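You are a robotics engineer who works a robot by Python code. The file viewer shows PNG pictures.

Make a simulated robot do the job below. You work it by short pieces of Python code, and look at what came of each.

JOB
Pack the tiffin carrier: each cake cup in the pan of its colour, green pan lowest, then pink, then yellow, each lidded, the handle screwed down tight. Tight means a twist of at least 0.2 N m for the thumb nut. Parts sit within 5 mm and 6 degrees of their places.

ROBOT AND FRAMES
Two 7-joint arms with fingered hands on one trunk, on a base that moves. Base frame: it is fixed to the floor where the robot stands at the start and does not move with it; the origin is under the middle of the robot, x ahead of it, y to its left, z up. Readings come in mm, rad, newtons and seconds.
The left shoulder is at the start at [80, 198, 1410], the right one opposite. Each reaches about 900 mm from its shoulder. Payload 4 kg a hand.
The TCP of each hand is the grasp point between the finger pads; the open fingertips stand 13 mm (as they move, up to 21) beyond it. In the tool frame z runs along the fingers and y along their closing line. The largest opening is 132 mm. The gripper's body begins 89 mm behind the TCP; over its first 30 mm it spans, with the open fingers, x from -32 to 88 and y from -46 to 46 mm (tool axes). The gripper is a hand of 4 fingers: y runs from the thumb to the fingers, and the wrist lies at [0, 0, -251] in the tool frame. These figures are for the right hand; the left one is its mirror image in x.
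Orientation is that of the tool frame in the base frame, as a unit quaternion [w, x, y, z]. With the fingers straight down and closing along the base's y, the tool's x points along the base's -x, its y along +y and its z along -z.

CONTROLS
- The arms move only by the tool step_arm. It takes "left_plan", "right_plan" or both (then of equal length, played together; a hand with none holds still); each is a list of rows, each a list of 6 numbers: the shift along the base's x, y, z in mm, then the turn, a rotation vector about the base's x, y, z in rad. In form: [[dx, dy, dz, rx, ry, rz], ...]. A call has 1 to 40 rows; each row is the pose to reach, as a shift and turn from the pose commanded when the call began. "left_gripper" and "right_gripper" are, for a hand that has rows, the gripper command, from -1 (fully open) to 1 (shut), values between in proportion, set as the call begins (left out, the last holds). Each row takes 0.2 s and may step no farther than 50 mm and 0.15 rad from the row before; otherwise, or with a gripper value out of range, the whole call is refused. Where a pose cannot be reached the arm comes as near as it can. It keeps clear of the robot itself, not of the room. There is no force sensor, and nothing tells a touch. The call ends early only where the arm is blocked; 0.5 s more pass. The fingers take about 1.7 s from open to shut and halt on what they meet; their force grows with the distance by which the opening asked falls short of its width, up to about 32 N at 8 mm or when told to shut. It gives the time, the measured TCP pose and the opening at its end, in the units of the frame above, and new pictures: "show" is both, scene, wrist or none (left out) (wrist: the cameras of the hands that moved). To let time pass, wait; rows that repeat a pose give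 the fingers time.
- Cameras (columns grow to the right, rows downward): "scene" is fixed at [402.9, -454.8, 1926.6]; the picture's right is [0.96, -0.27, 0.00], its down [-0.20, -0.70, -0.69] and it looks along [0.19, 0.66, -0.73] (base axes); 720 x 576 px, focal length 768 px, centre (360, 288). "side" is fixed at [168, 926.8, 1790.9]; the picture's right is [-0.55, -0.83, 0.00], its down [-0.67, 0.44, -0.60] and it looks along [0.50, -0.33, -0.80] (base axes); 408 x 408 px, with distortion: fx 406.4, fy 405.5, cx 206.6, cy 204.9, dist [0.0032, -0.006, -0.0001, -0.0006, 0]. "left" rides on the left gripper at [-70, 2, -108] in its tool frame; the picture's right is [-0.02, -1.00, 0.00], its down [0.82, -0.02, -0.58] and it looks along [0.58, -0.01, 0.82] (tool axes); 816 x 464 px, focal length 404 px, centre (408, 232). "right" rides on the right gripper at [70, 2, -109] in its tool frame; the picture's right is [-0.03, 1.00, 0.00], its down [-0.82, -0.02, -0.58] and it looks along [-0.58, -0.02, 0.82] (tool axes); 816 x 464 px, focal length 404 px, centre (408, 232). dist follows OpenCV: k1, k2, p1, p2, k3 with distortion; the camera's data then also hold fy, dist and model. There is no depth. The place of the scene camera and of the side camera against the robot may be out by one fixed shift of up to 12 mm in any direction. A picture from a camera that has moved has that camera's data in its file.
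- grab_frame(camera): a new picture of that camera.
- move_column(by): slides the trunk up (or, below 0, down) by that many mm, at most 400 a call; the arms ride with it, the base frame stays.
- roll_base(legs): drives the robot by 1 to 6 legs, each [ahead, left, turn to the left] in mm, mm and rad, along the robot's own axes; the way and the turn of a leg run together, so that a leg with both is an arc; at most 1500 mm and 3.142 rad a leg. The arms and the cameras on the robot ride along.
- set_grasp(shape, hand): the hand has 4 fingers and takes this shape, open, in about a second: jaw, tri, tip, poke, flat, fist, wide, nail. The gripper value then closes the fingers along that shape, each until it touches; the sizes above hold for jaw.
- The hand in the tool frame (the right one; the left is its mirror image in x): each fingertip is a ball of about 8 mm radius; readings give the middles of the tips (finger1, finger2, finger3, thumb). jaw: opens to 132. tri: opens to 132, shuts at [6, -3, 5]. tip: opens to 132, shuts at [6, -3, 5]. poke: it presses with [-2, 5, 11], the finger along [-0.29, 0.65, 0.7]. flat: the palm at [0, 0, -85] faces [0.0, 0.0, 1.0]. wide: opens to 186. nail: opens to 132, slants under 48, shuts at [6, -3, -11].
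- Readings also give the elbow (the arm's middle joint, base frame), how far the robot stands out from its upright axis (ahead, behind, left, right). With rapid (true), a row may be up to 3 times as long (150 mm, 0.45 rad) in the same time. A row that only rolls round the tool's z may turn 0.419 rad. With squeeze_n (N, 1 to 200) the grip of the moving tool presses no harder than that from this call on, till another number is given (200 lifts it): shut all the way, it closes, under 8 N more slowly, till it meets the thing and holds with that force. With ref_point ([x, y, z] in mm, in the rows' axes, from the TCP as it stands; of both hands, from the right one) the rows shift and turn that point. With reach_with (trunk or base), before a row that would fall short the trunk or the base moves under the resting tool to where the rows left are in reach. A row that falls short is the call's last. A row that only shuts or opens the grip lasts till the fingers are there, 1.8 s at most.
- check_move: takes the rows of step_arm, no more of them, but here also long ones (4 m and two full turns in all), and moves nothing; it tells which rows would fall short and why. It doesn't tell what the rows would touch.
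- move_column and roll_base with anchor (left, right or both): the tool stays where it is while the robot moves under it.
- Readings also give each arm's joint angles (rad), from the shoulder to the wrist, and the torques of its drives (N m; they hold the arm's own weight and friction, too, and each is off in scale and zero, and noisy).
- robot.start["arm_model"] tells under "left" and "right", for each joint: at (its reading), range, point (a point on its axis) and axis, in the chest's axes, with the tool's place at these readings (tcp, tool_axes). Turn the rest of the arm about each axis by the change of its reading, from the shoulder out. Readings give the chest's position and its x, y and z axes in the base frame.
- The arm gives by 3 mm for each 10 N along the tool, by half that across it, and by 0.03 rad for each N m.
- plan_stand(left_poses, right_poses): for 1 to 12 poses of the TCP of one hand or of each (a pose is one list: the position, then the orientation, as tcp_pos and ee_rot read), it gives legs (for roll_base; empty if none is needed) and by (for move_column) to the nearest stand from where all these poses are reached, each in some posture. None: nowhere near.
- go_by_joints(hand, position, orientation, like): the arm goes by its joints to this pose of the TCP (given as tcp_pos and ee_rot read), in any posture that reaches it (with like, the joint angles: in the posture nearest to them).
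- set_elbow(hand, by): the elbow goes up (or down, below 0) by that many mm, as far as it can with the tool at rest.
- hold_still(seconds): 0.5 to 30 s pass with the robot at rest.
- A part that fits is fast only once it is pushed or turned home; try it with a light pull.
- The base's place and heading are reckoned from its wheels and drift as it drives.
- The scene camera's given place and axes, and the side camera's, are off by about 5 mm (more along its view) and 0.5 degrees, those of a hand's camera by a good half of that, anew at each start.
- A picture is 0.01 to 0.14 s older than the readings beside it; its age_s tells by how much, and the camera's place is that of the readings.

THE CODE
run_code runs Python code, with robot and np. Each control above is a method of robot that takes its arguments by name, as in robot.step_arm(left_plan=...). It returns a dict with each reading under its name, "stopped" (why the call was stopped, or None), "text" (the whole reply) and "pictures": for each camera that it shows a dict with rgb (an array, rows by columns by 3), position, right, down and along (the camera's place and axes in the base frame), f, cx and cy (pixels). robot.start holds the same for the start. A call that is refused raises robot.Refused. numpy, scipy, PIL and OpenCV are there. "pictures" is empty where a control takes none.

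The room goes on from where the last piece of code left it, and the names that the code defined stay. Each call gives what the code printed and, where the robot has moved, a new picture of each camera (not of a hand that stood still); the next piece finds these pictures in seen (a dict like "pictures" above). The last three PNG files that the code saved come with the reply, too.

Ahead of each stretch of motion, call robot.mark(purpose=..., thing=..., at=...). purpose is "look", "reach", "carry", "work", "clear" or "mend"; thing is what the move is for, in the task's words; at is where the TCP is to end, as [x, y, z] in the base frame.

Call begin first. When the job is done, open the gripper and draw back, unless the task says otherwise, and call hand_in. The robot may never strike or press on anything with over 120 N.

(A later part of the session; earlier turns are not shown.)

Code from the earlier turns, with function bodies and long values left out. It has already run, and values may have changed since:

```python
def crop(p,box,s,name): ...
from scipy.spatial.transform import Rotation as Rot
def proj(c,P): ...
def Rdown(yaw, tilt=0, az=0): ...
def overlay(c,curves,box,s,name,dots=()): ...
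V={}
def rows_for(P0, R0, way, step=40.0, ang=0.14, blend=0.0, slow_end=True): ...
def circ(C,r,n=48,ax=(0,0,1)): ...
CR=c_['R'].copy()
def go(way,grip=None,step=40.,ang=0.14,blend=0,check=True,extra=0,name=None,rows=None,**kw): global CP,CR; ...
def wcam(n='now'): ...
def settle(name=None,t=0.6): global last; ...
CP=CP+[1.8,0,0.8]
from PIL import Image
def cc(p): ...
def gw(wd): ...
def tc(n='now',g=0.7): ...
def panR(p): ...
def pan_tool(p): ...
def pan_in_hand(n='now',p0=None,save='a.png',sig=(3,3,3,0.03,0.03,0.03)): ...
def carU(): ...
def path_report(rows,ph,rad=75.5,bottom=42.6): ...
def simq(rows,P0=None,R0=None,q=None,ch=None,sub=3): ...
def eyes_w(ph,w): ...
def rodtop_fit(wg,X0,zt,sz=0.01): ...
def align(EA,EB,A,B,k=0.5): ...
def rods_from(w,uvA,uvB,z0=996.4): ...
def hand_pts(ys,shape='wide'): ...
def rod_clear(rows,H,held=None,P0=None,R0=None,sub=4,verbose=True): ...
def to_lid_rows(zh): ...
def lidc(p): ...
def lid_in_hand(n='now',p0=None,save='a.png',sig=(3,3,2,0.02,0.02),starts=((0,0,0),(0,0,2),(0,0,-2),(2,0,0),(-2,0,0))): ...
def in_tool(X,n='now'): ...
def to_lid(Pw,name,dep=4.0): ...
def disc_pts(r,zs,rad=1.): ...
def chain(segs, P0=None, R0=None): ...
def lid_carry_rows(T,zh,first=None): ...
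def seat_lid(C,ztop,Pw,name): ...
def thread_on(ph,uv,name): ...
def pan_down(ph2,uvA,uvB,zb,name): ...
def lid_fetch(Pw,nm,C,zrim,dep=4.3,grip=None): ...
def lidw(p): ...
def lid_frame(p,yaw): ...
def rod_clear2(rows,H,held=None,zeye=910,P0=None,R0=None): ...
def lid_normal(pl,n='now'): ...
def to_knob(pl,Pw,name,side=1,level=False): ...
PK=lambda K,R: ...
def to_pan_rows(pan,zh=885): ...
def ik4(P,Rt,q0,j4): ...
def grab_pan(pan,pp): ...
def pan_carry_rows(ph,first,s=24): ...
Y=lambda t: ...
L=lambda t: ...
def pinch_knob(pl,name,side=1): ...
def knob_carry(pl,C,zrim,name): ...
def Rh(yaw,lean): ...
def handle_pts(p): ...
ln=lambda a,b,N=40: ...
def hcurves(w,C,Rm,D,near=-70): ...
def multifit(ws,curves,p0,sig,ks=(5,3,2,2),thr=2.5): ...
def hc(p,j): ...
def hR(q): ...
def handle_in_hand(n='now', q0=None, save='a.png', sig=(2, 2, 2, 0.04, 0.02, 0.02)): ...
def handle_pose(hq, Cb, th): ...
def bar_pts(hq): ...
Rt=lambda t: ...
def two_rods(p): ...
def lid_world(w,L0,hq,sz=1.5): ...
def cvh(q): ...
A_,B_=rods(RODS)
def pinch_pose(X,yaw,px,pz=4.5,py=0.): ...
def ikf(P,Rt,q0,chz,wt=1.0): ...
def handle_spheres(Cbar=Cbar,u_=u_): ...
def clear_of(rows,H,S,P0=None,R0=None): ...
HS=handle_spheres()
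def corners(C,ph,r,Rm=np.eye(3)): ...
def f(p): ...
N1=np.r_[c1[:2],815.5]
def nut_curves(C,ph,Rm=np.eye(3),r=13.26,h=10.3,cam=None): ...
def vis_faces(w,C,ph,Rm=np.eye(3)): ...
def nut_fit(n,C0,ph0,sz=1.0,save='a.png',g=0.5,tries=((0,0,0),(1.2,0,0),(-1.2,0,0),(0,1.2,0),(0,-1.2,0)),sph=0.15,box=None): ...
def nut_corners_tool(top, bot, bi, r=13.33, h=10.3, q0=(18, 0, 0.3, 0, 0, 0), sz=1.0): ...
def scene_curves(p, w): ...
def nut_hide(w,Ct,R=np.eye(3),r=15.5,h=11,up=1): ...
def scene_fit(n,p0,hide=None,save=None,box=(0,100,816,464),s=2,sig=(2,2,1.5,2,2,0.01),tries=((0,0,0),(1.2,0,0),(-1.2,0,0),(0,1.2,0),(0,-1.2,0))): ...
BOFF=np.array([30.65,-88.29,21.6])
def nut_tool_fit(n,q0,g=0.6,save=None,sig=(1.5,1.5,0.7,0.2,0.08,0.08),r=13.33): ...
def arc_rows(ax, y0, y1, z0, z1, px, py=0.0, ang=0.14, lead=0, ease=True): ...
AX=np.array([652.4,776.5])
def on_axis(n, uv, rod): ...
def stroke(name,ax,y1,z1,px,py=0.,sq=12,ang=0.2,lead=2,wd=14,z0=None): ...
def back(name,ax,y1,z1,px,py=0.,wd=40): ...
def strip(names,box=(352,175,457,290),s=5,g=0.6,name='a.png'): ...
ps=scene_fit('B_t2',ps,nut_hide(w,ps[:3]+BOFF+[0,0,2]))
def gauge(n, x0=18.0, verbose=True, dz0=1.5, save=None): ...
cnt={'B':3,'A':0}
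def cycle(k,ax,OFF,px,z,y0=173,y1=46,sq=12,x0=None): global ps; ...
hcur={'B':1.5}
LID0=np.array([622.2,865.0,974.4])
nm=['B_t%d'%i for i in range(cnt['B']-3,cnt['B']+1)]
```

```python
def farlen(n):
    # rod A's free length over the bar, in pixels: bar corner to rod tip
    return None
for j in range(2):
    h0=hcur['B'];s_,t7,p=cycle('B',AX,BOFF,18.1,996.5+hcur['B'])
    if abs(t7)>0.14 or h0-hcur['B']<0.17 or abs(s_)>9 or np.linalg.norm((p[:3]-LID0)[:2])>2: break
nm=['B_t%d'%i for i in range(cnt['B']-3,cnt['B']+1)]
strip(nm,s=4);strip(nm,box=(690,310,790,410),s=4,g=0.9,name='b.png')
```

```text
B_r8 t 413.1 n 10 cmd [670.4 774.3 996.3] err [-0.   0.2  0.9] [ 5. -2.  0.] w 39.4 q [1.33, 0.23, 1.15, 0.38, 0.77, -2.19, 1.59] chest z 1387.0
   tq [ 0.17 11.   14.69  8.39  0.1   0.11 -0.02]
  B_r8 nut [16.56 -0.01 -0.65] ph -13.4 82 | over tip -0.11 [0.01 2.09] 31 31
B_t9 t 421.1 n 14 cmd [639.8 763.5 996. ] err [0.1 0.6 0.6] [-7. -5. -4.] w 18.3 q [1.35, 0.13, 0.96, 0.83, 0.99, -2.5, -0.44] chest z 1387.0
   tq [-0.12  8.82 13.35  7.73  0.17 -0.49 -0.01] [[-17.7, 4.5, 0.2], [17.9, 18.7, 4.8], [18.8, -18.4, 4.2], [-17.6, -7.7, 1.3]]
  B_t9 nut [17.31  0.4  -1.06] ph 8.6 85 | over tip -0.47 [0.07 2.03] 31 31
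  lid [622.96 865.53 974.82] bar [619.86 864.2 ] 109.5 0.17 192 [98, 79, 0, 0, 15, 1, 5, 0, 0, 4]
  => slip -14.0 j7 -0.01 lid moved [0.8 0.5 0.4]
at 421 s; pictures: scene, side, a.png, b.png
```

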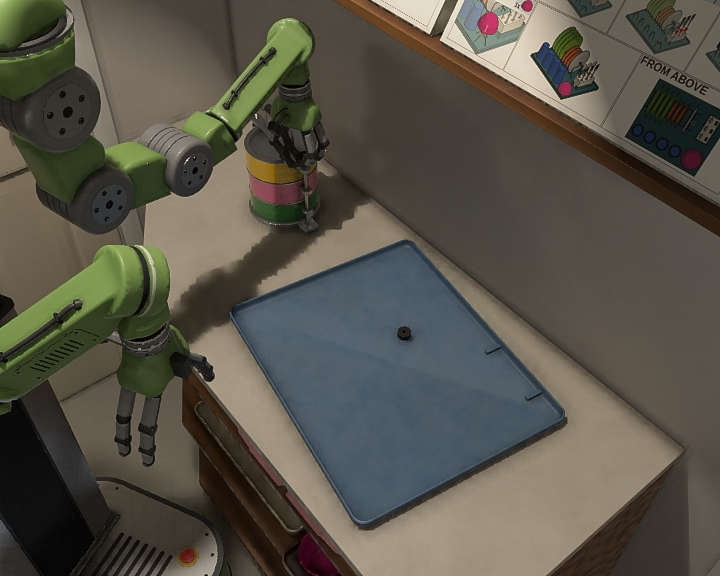

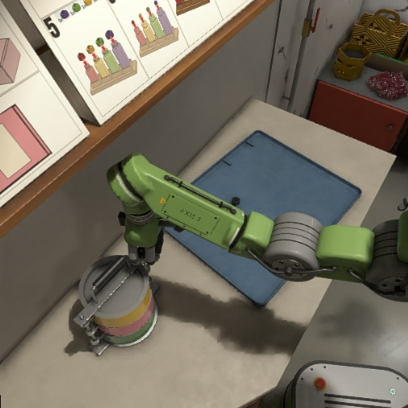

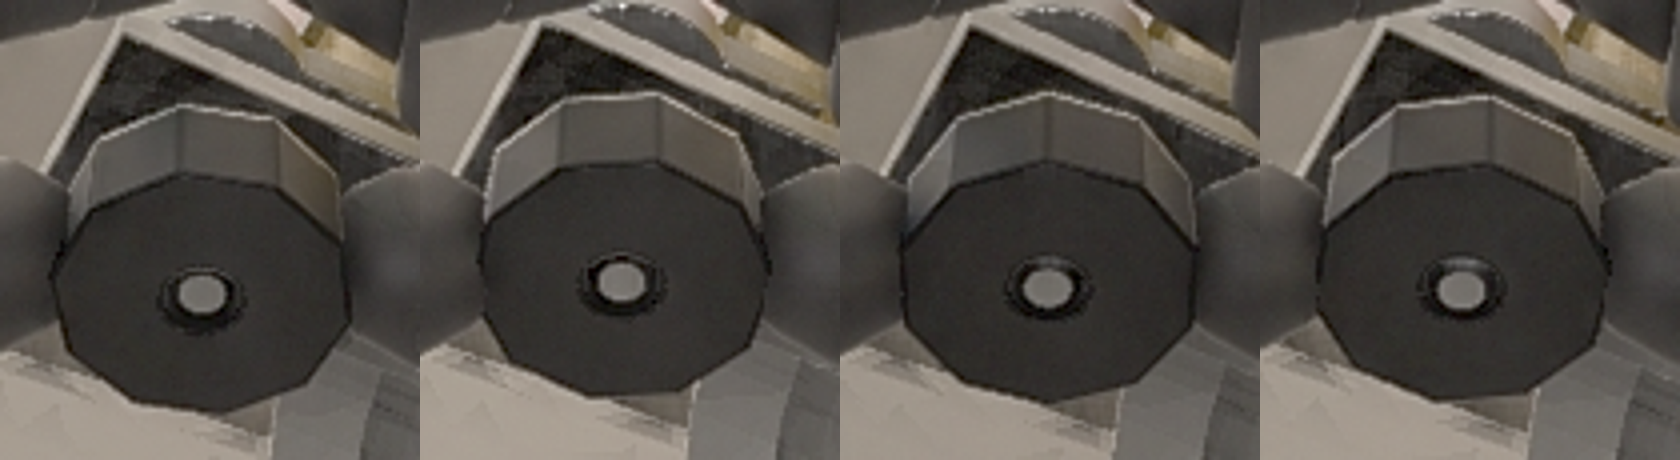

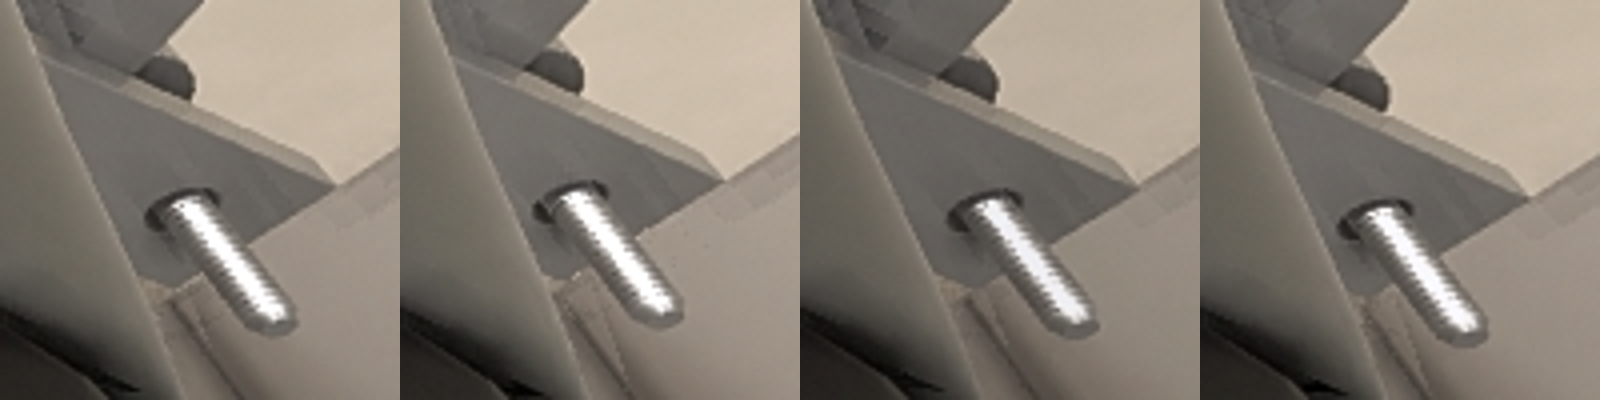

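```python
h0=hcur['B'];s_,t7,p=cycle('B',AX,BOFF,18.1,996.6+hcur['B'])
nm=['B_t%d'%i for i in range(cnt['B']-2,cnt['B']+1)]
strip(nm,s=5);strip(nm,box=(690,310,790,410),s=5,g=0.9,name='b.png')
```

```text
B_r9 t 424.2 n 10 cmd [670.4 774.3 996.1] err [-1.6  0.   0.2] [ 3. -1.  2.] w 38.6 q [1.33, 0.23, 1.15, 0.39, 0.77, -2.19, 1.59] chest z 1387.0
   tq [-0.4  11.12 14.59  8.31  0.09 -0.01 -0.02]
  B_r9 nut [15.63  0.3  -0.72] ph -6.7 82 | over tip -0.43 [-0.07  2.08] 31 31
B_t10 t 428.4 n 14 cmd [639.8 763.5 995.8] err [1.2 0.5 0.6] [-3.  1. -5.] w 17.4 q [1.35, 0.13, 0.99, 0.8, 0.97, -2.48, -0.45] chest z 1387.5
   tq [ 0.39 10.5  14.97  7.92  0.06 -0.26 -0.07] [[-17.3, 4.6, 0.0], [18.7, 18.3, 4.7], [18.2, -18.5, 4.6], [-17.9, -7.9, 0.5]]
  B_t10 nut [16.14  0.35 -1.13] ph -10.1 92 | over tip -0.88 [-0.04  2.05] 30 30
  lid [623.04 864.68 975.29] bar [619.92 863.35] 109.57 0.17 195 [98, 80, 0, 0, 18, 2, 3, 0, 0, 5]
  => slip -3.4 j7 -0.07 lid moved [ 0.8 -0.3  0.9]
at 428 s; pictures: scene, side, a.png, b.png
```

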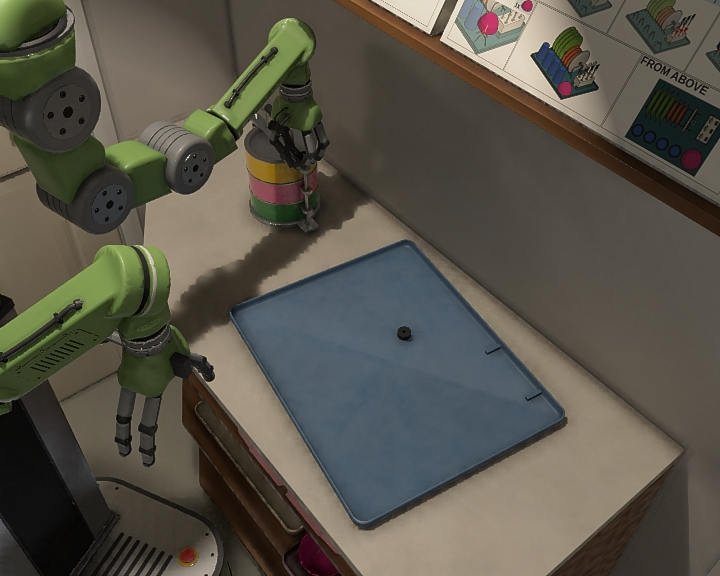

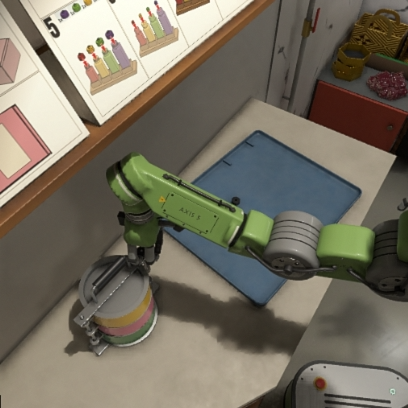

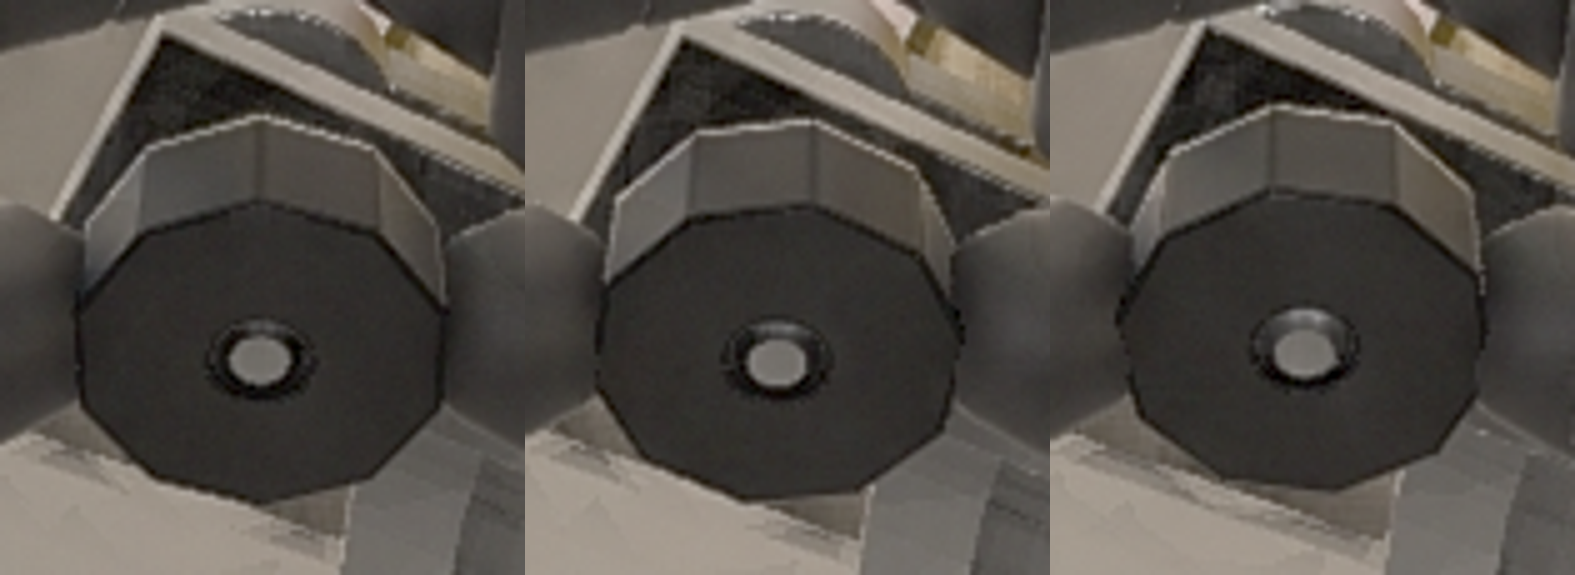

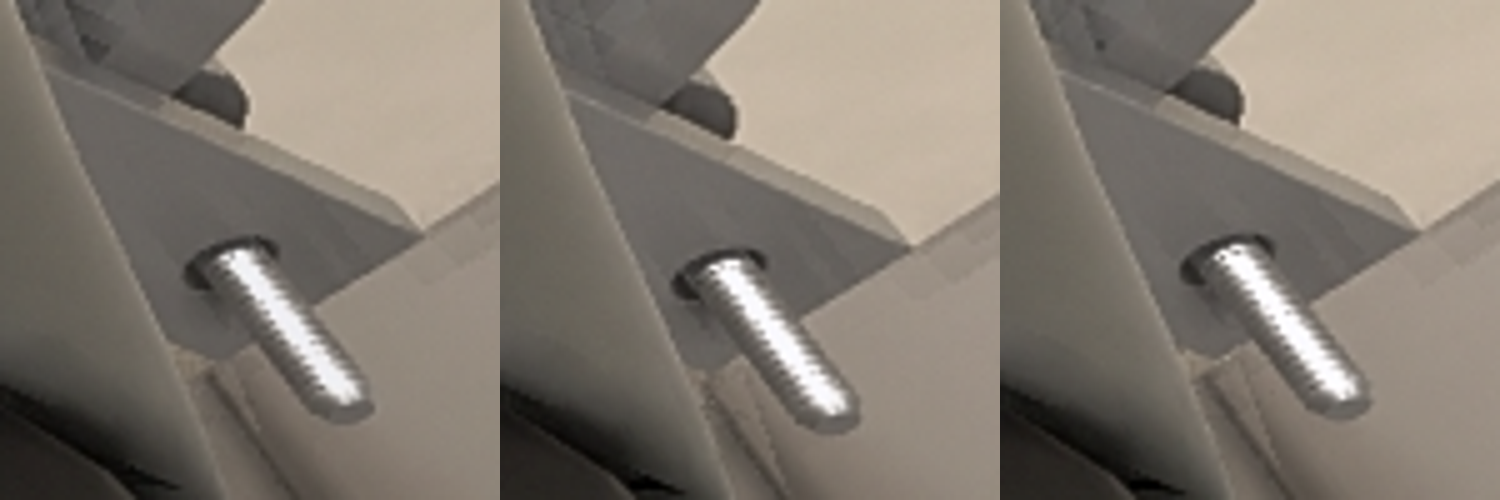

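```python
h0=hcur['B'];s_,t7,p=cycle('B',AX,BOFF,18.1,996.7+hcur['B'])
nm=['B_t%d'%i for i in range(cnt['B']-2,cnt['B']+1)]
strip(nm,s=5);strip(nm,box=(690,310,790,410),s=5,g=0.9,name='b.png')
```

```text
B_r10 t 431.4 n 10 cmd [670.4 774.3 995.8] err [ 0.8 -0.3  0.7] [-1.  1.  2.] w 40.0 q [1.33, 0.24, 1.13, 0.39, 0.78, -2.2, 1.6] chest z 1386.5
   tq [-0.31 11.02 14.64  8.63 -0.03  0.09 -0.03]
  B_r10 nut [16.94 -0.27 -0.71] ph 7.8 89 | over tip -0.73 [-0.    2.07] 31 31
B_t11 t 435.6 n 14 cmd [639.8 763.5 995.5] err [-0.4 -0.2  0.6] [-3. -1. -4.] w 15.3 q [1.35, 0.13, 0.98, 0.81, 0.97, -2.48, -0.45] chest z 1386.5
   tq [-0.81  9.25 12.48  6.98  0.06  0.04 -0.03] [[-18.1, 14.2, 4.8], [17.7, 17.9, 5.6], [18.3, -17.9, 5.9], [-18.1, -15.9, 6.0]]
  B_t11 nut [17.21  0.45 -0.75] ph 7.9 88 | over tip -1.19 [0.02 2.  ] 25 25
  lid [622.39 864.75 974.41] bar [619.29 863.44] 109.6 0.14 190 [97, 75, 0, 0, 19, 0, 4, 0, 0, 7]
  => slip 0.0 j7 -0.03 lid moved [ 0.2 -0.2  0. ]
at 436 s; pictures: scene, side, a.png, b.png
```

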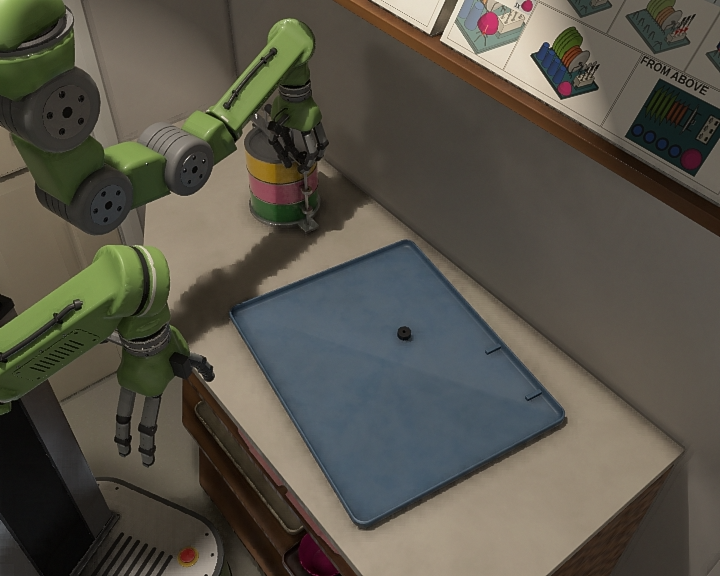

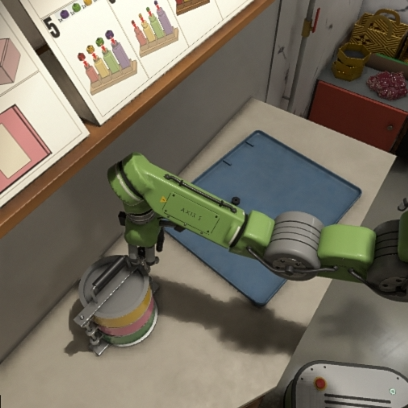

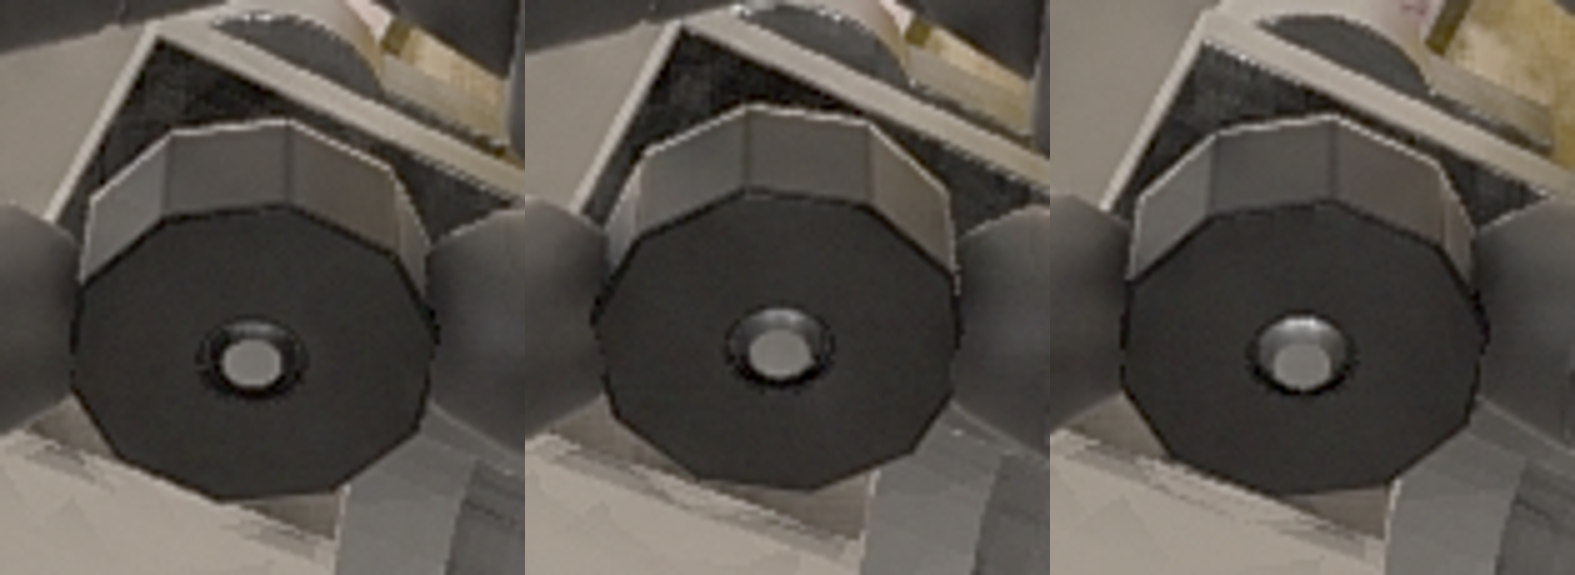

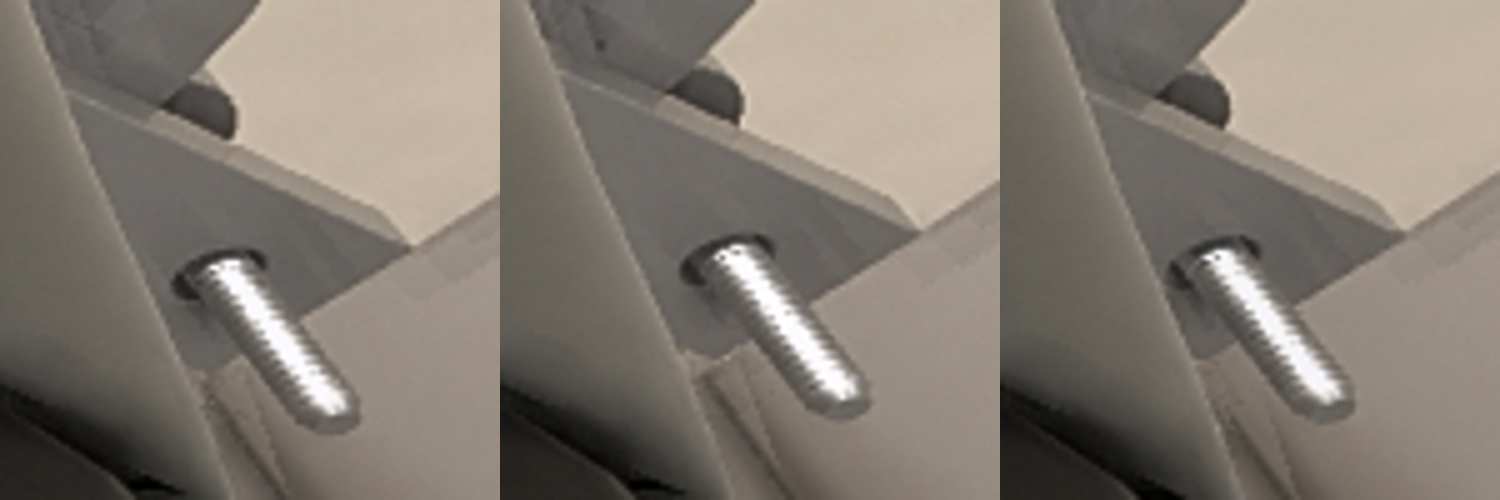

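```python
P1,R1=pinch_pose(N1+[0,0,1+40],139.8,-18.2)
rows=chain([([(CP+[0,0,1],CR)],dict(step=5,slow_end=False))])
way=[(CP+[0,0,24],CR),(CP+[22,-60,30],Rdown(62)),(P1+[-15,50,50],Rdown(128)),(P1,R1)]
r2=rows_for(CP,CR,way,step=36,ang=0.145,blend=14);rows=[[0.]*6]+r2
print(len(rows),robot.check_move(left_plan=rows)['text'],np.round(rows[:5],1));Q=simq(rows);print(np.round(Q[::3],2),np.round(Q[-1],2))
nutS=lambda X,z:np.array([np.r_[X+9*np.array([np.cos(a),np.sin(a)]),z-5,5.2] for a in np.linspace(0,6.28,13)])
print(clear_of(rows,hand_pts([30]*4,'jaw'),np.r_[HS,nutS(B_,995)]))
robot.mark(purpose='reach',thing='thumb nut',at=[float(x) for x in pinch_pose(N1+[0,0,1],139.8,-18.2)[0]])
go(None,rows=rows,grip=gw(44),name='N1_hov');settle()
pn=nut_fit('N1_hov',N1+[0,0,5],np.radians(31.8),sz=0.3)
```

```text
15 every row is in reach
left fingertips at the last pose, as now bent (base frame): [[762.0, 433.0, 856.0], [737.0, 459.0, 855.0], [714.0, 432.0, 855.0], [743.0, 411.0, 856.0]] [[  0.    0.    0.    0.    0.    0. ]
 [  1.   -2.7  20.1   0.    0.    0. ]
 [ 10.7 -29.2  26.9   0.    0.    0.1]
 [ 21.4 -58.8  28.4   0.    0.    0.3]
 [ 29.4 -85.8  16.6   0.    0.    0.4]]
[[ 1.35  0.13  0.98  0.8   0.97 -2.48 -0.44]
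 [ 1.22  0.03  1.21  0.7   1.01 -2.53  0.  ]
 [ 1.05 -0.06  1.23  0.69  0.88 -2.36  0.47]
 [ 0.87 -0.06  1.18  0.62  0.76 -2.17  0.94]
 [ 0.7   0.05  1.04  0.51  0.64 -1.96  1.38]] [ 0.63  0.15  0.91  0.45  0.57 -1.82  1.52]
[  8.   9.  16.  31.  52.  79. 108. 141. 174. 195. 215. 237. 259. 282. 292.]
N1_hov t 439.8 n 15 cmd [739.8 433.  861. ] err [-0.6 -0.3  1.2] [ 5. -2. -7.] w 44.2 q [0.62, 0.13, 0.91, 0.47, 0.57, -1.83, 1.52] chest z 1386.9
  settled t 439.8 moved [0. 0. 0.] err [-0.6 -0.3  1.2] [ 5. -2. -7.] w 44.2
  nut top [754.13 421.4  820.99] ph 31.2 0.54 74 in tool [-18.81   0.94  41.18]
at 440 s; pictures: scene, left, side, a.png
```

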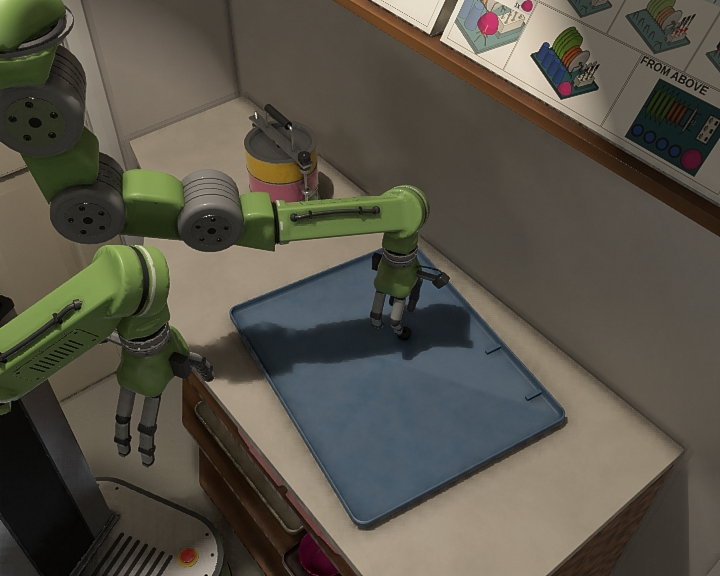

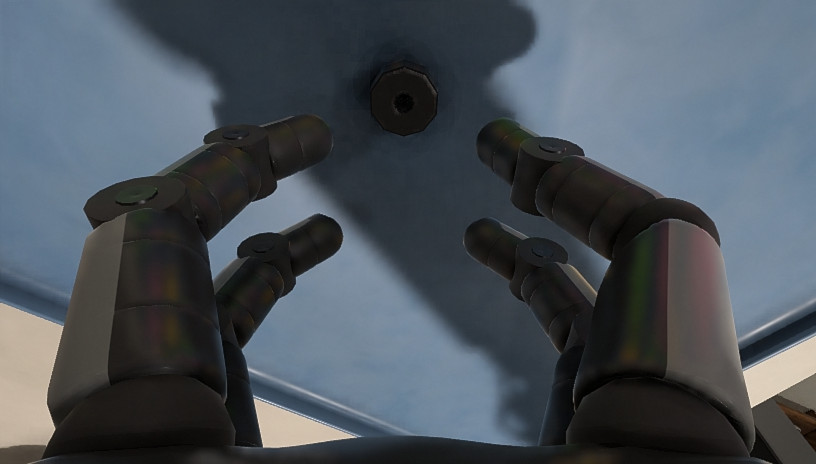

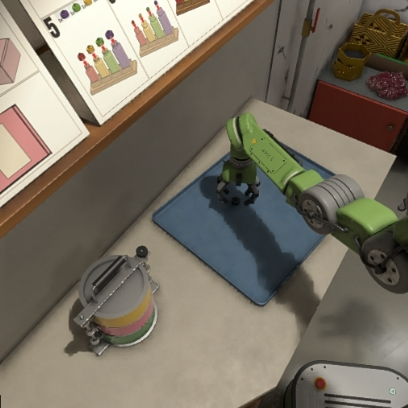

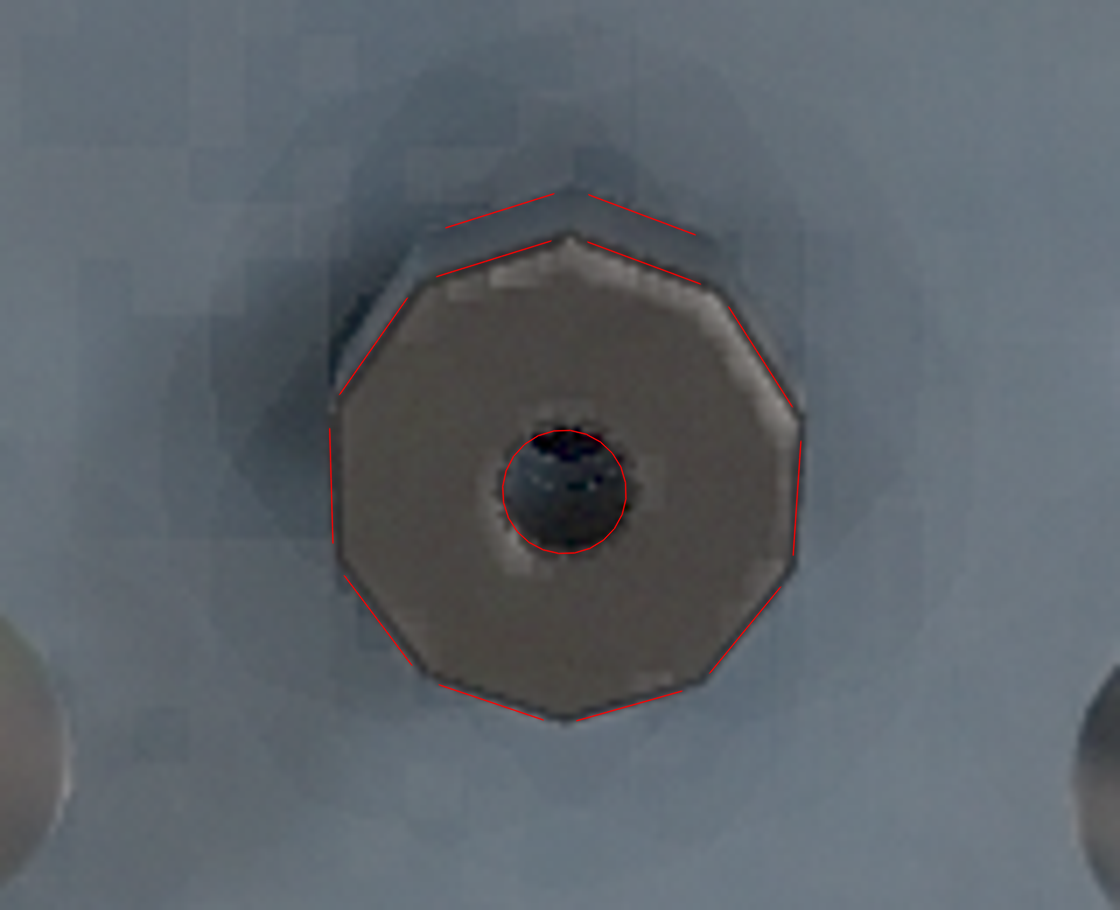

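```python
N1=np.r_[0.5*(pn[:2]+N1[:2]),815.5]
P,R=pinch_pose(N1+[0,0,1.0],139.5,-18.4);e=V['now']['P0']-CP
go([(P-0.3*e+[0,0,0.3],R)],step=14,name='N1_at');settle()
pn=nut_fit('N1_at',N1+[0,0,5],np.radians(31.4),sz=0.5);print(last['left_fingertips'])
```

```text
N1_at t 441.0 n 4 cmd [740.1 433.4 820.9] err [-1.3 -0.2 -0.1] [ 4. -2. -3.] w 44.2 q [0.63, 0.2, 0.77, 0.44, 0.51, -1.69, 1.45] chest z 1386.9
  settled t 441.0 moved [0. 0. 0.] err [-1.3 -0.2 -0.1] [ 4. -2. -3.] w 44.2
  nut top [753.56 420.72 820.72] ph 31.6 0.43 77 in tool [-19.37   0.19   0.08]
[[-17.9, 30.1, 4.6], [18.1, 29.9, 4.8], [18.3, -29.9, 5.0], [-18.5, -30.6, 5.8]]
at 441 s; pictures: scene, left, side, a.png
```

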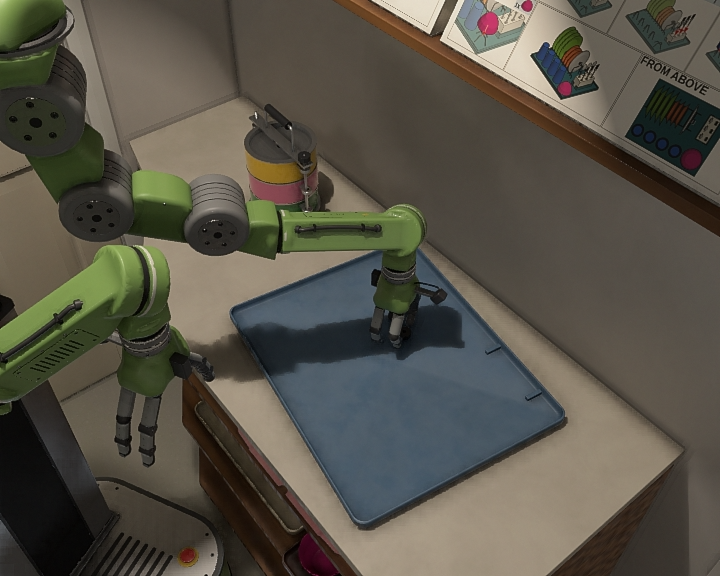

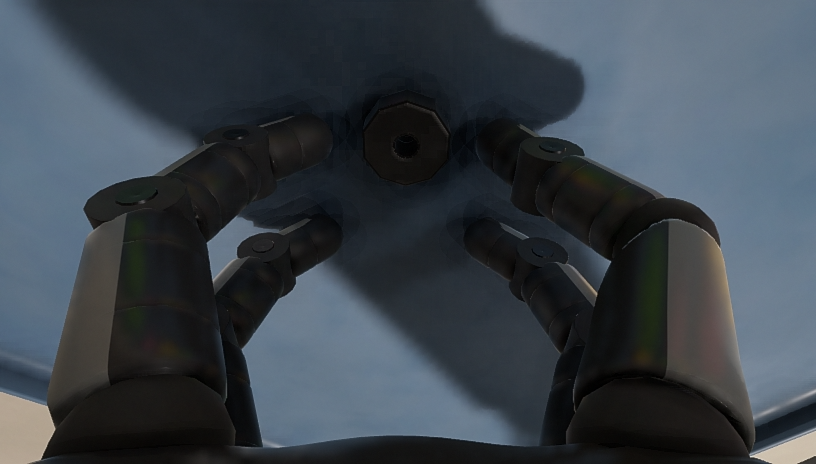

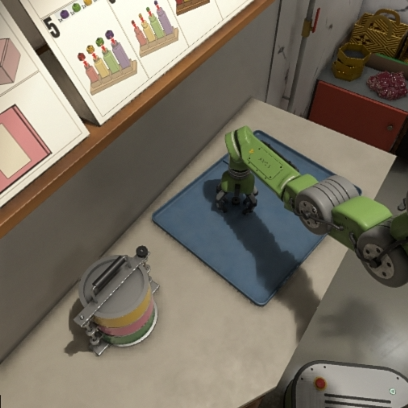

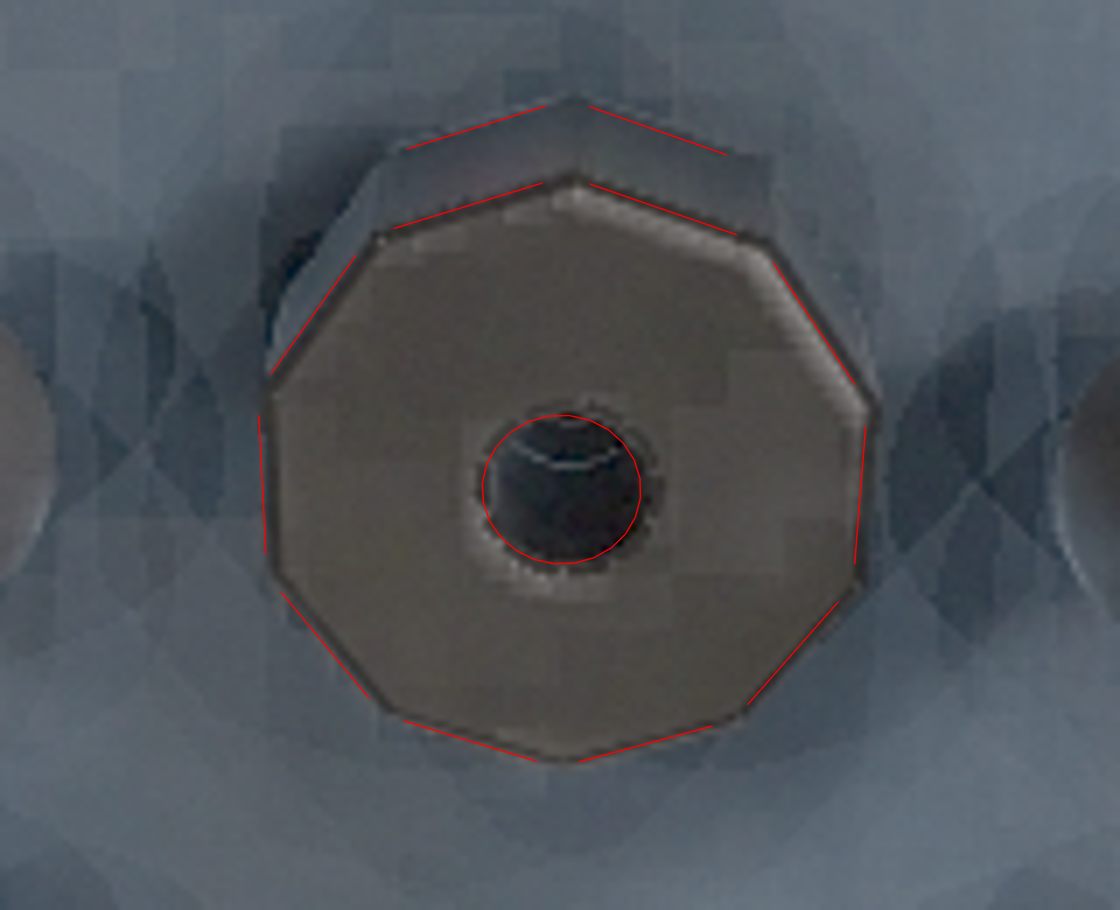

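```python
dv=-0.7*CR[:,0]
rows=[[float(x) for x in np.r_[dv,0,0,0]]]*4
r=go(None,rows=rows,grip=gw(14),squeeze_n=15,name='N1_grip');print(r['left_fingertips'])
pn=nut_fit('N1_grip',pn[:3],pn[3],sz=0.5)
Rh_=Rdown(173);Pn=np.r_[A_,1017.5]+21*Rh_[:,0]-Rh_@np.array([-18.4,0,0])
way=[(CP+[0,0,30],CR),(np.array([655,600,960.]),Rdown(150)),(np.array([535,780,1017.]),Rdown(165)),(np.array([520,900,1017.5]),Rdown(171)),(Pn,Rh_)]
rows=rows_for(CP,CR,way,step=40,ang=0.145,blend=26);print(len(rows),robot.check_move(left_plan=rows)['text'],Pn)
Q=simq(rows);print(np.round(Q[::2],2));print(np.round(Q[-1],2));print(clear_of(rows,hand_pts([17,5,6,19],'jaw'),np.r_[HS,nutS(B_,995),nutS(A_,996)]))
print(np.round(CP+np.array(rows)[:,:3]))
for yw in(173,110,46):
    P,R=pinch_pose(np.r_[A_,991],yw,-18.4);print(yw,clear_of([[0]*6],hand_pts([28]*4,'jaw'),HS,P,R),np.round(ikf(P,R,np.r_[Q[-1][:6],np.radians(yw-105)],1387)[0],2))
```

```text
N1_grip t 442.6 n 4 cmd [740.6 432.9 820.9] err [-0.8  0.6  1.2] [ 3. -4. -3.] w 19.4 q [0.63, 0.21, 0.77, 0.44, 0.51, -1.69, 1.45] chest z 1386.9
[[-17.7, 18.4, 5.4], [18.3, 5.1, 0.1], [18.3, -6.2, 0.6], [-17.4, -17.3, 4.8]]
  nut top [753.81 422.2  822.11] ph 1.7 0.46 57 in tool [-17.96   0.56   0.  ]
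18 every row is in reach
left fingertips at the last pose, as now bent (base frame): [[569.0, 974.0, 1013.0], [532.0, 966.0, 1018.0], [530.0, 955.0, 1017.0], [565.0, 939.0, 1013.0]] [ 549.82  958.01 1017.5 ]
[[ 0.63  0.16  0.85  0.46  0.55 -1.77  1.49]
 [ 0.75 -0.06  1.11  0.56  0.64 -1.96  1.53]
 [ 0.88 -0.21  1.29  0.63  0.72 -2.11  1.53]
 [ 1.04 -0.32  1.43  0.67  0.8  -2.23  1.53]
 [ 1.21 -0.39  1.51  0.7   0.85 -2.31  1.49]
 [ 1.39 -0.38  1.56  0.69  0.9  -2.38  1.45]
 [ 1.56 -0.25  1.52  0.62  0.92 -2.42  1.39]
 [ 1.68  0.06  1.3   0.5   0.88 -2.36  1.3 ]
 [ 1.73  0.48  0.92  0.37  0.78 -2.21  1.21]]
[ 1.73  0.58  0.82  0.34  0.76 -2.17  1.19]
[288. 261. 228. 197. 163. 130. 101.  76.  60.  41.  41.  49.  52.  45.  44.  33.  15.  15.]
[[ 739.  436.  843.]
 [ 727.  460.  869.]
 [ 711.  490.  888.]
 [ 696.  519.  907.]
 [ 681.  549.  926.]
 [ 666.  578.  946.]
 [ 649.  608.  962.]
 [ 629.  639.  972.]
 [ 609.  669.  982.]
 [ 588.  700.  992.]
 [ 568.  731. 1001.]
 [ 547.  762. 1011.]
 [ 533.  796. 1017.]
 [ 528.  834. 1017.]
 [ 523.  872. 1017.]
 [ 526.  910. 1017.]
 [ 543.  944. 1018.]
 [ 550.  958. 1018.]]
173 [8.] [ 1.7   0.67  0.66  0.33  0.69 -2.06  1.15]
110 [40.] [ 1.7   0.83  0.48  0.3   0.65 -1.98  0.01]
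46 [8.] [ 1.67  0.91  0.4   0.29  0.63 -1.95 -1.09]
at 443 s; pictures: scene, left, side, a.png
```

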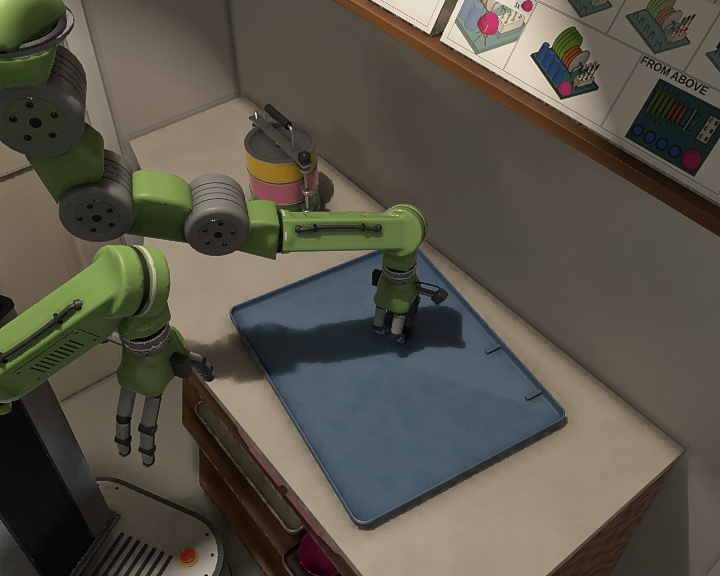

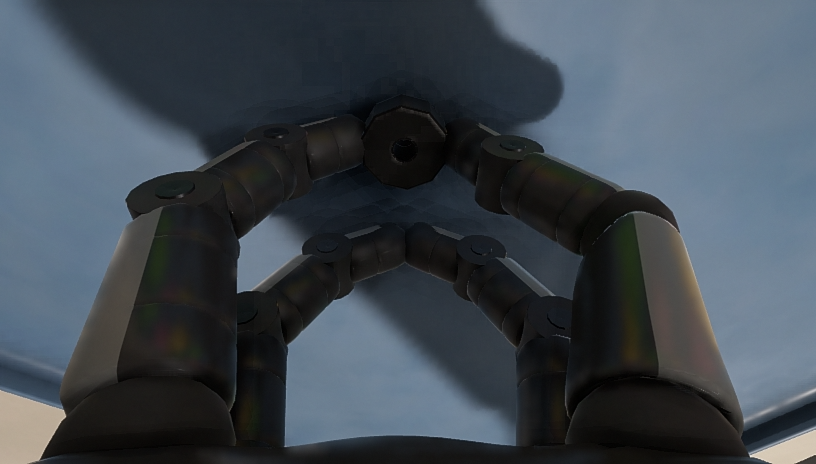

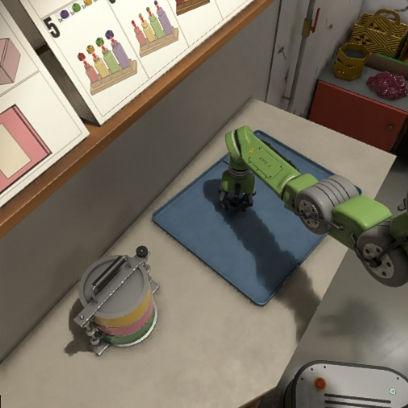

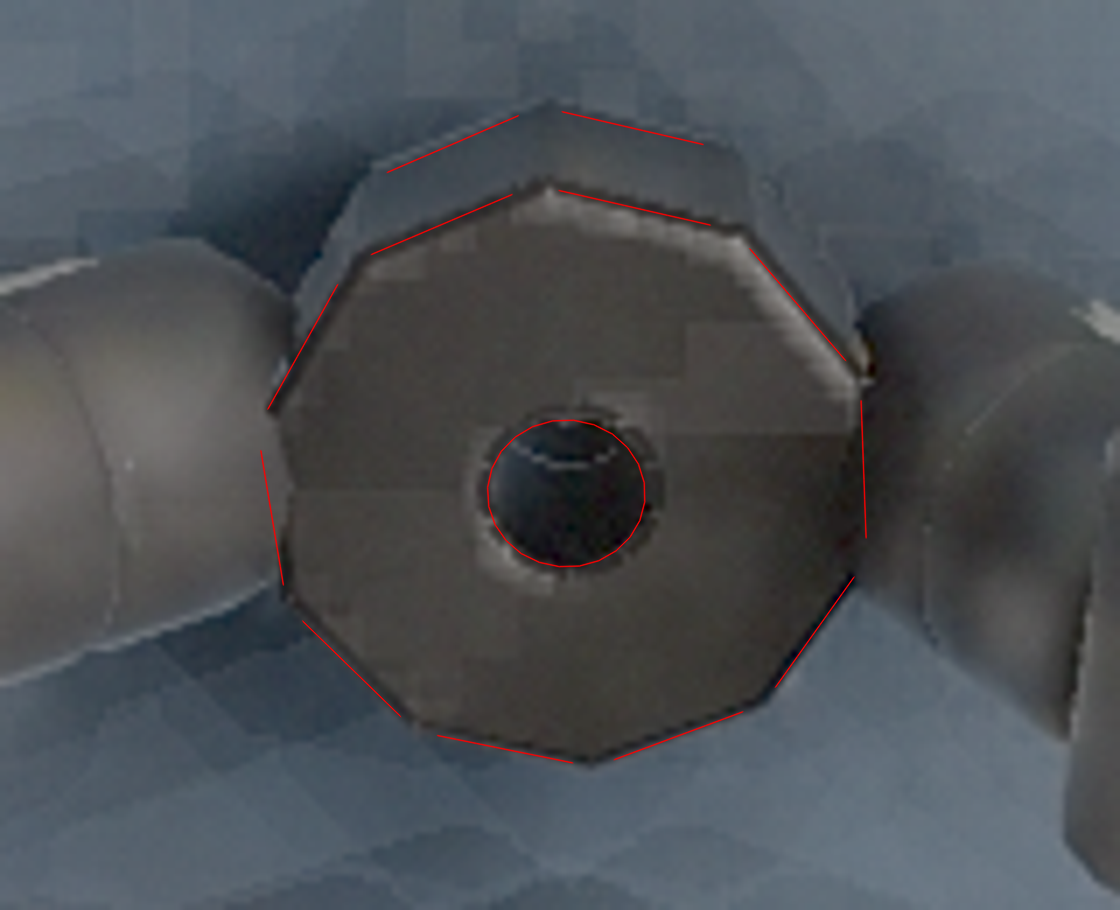

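```python
robot.mark(purpose='carry',thing='thumb nut',at=[float(x) for x in pinch_pose(np.r_[A_,994],173,-18.4)[0]])
go(None,rows=rows,name='A_pre');settle();print(last['left_fingertips'])
Image.fromarray(tc('A_pre',0.7)['rgb']).resize((1632,928),Image.BICUBIC).save('a.png')
crop(tc('A_pre',0.7),(340,30,470,200),7,'b.png')
```

```text
A_pre t 446.8 n 18 cmd [ 549.8  958.  1017.5] err [-3.1 -0.   2.4] [-4.  1. -5.] w 19.2 q [1.73, 0.59, 0.83, 0.33, 0.76, -2.17, 1.17] chest z 1386.9
  settled t 446.8 moved [0. 0. 0.] err [-3.1 -0.   2.4] [-4.  1. -5.] w 19.2
[[-17.7, 18.4, 5.4], [18.3, 5.1, 0.1], [18.3, -6.2, 0.6], [-17.4, -17.3, 4.8]]
at 447 s; pictures: scene, left, side, a.png, b.png
```

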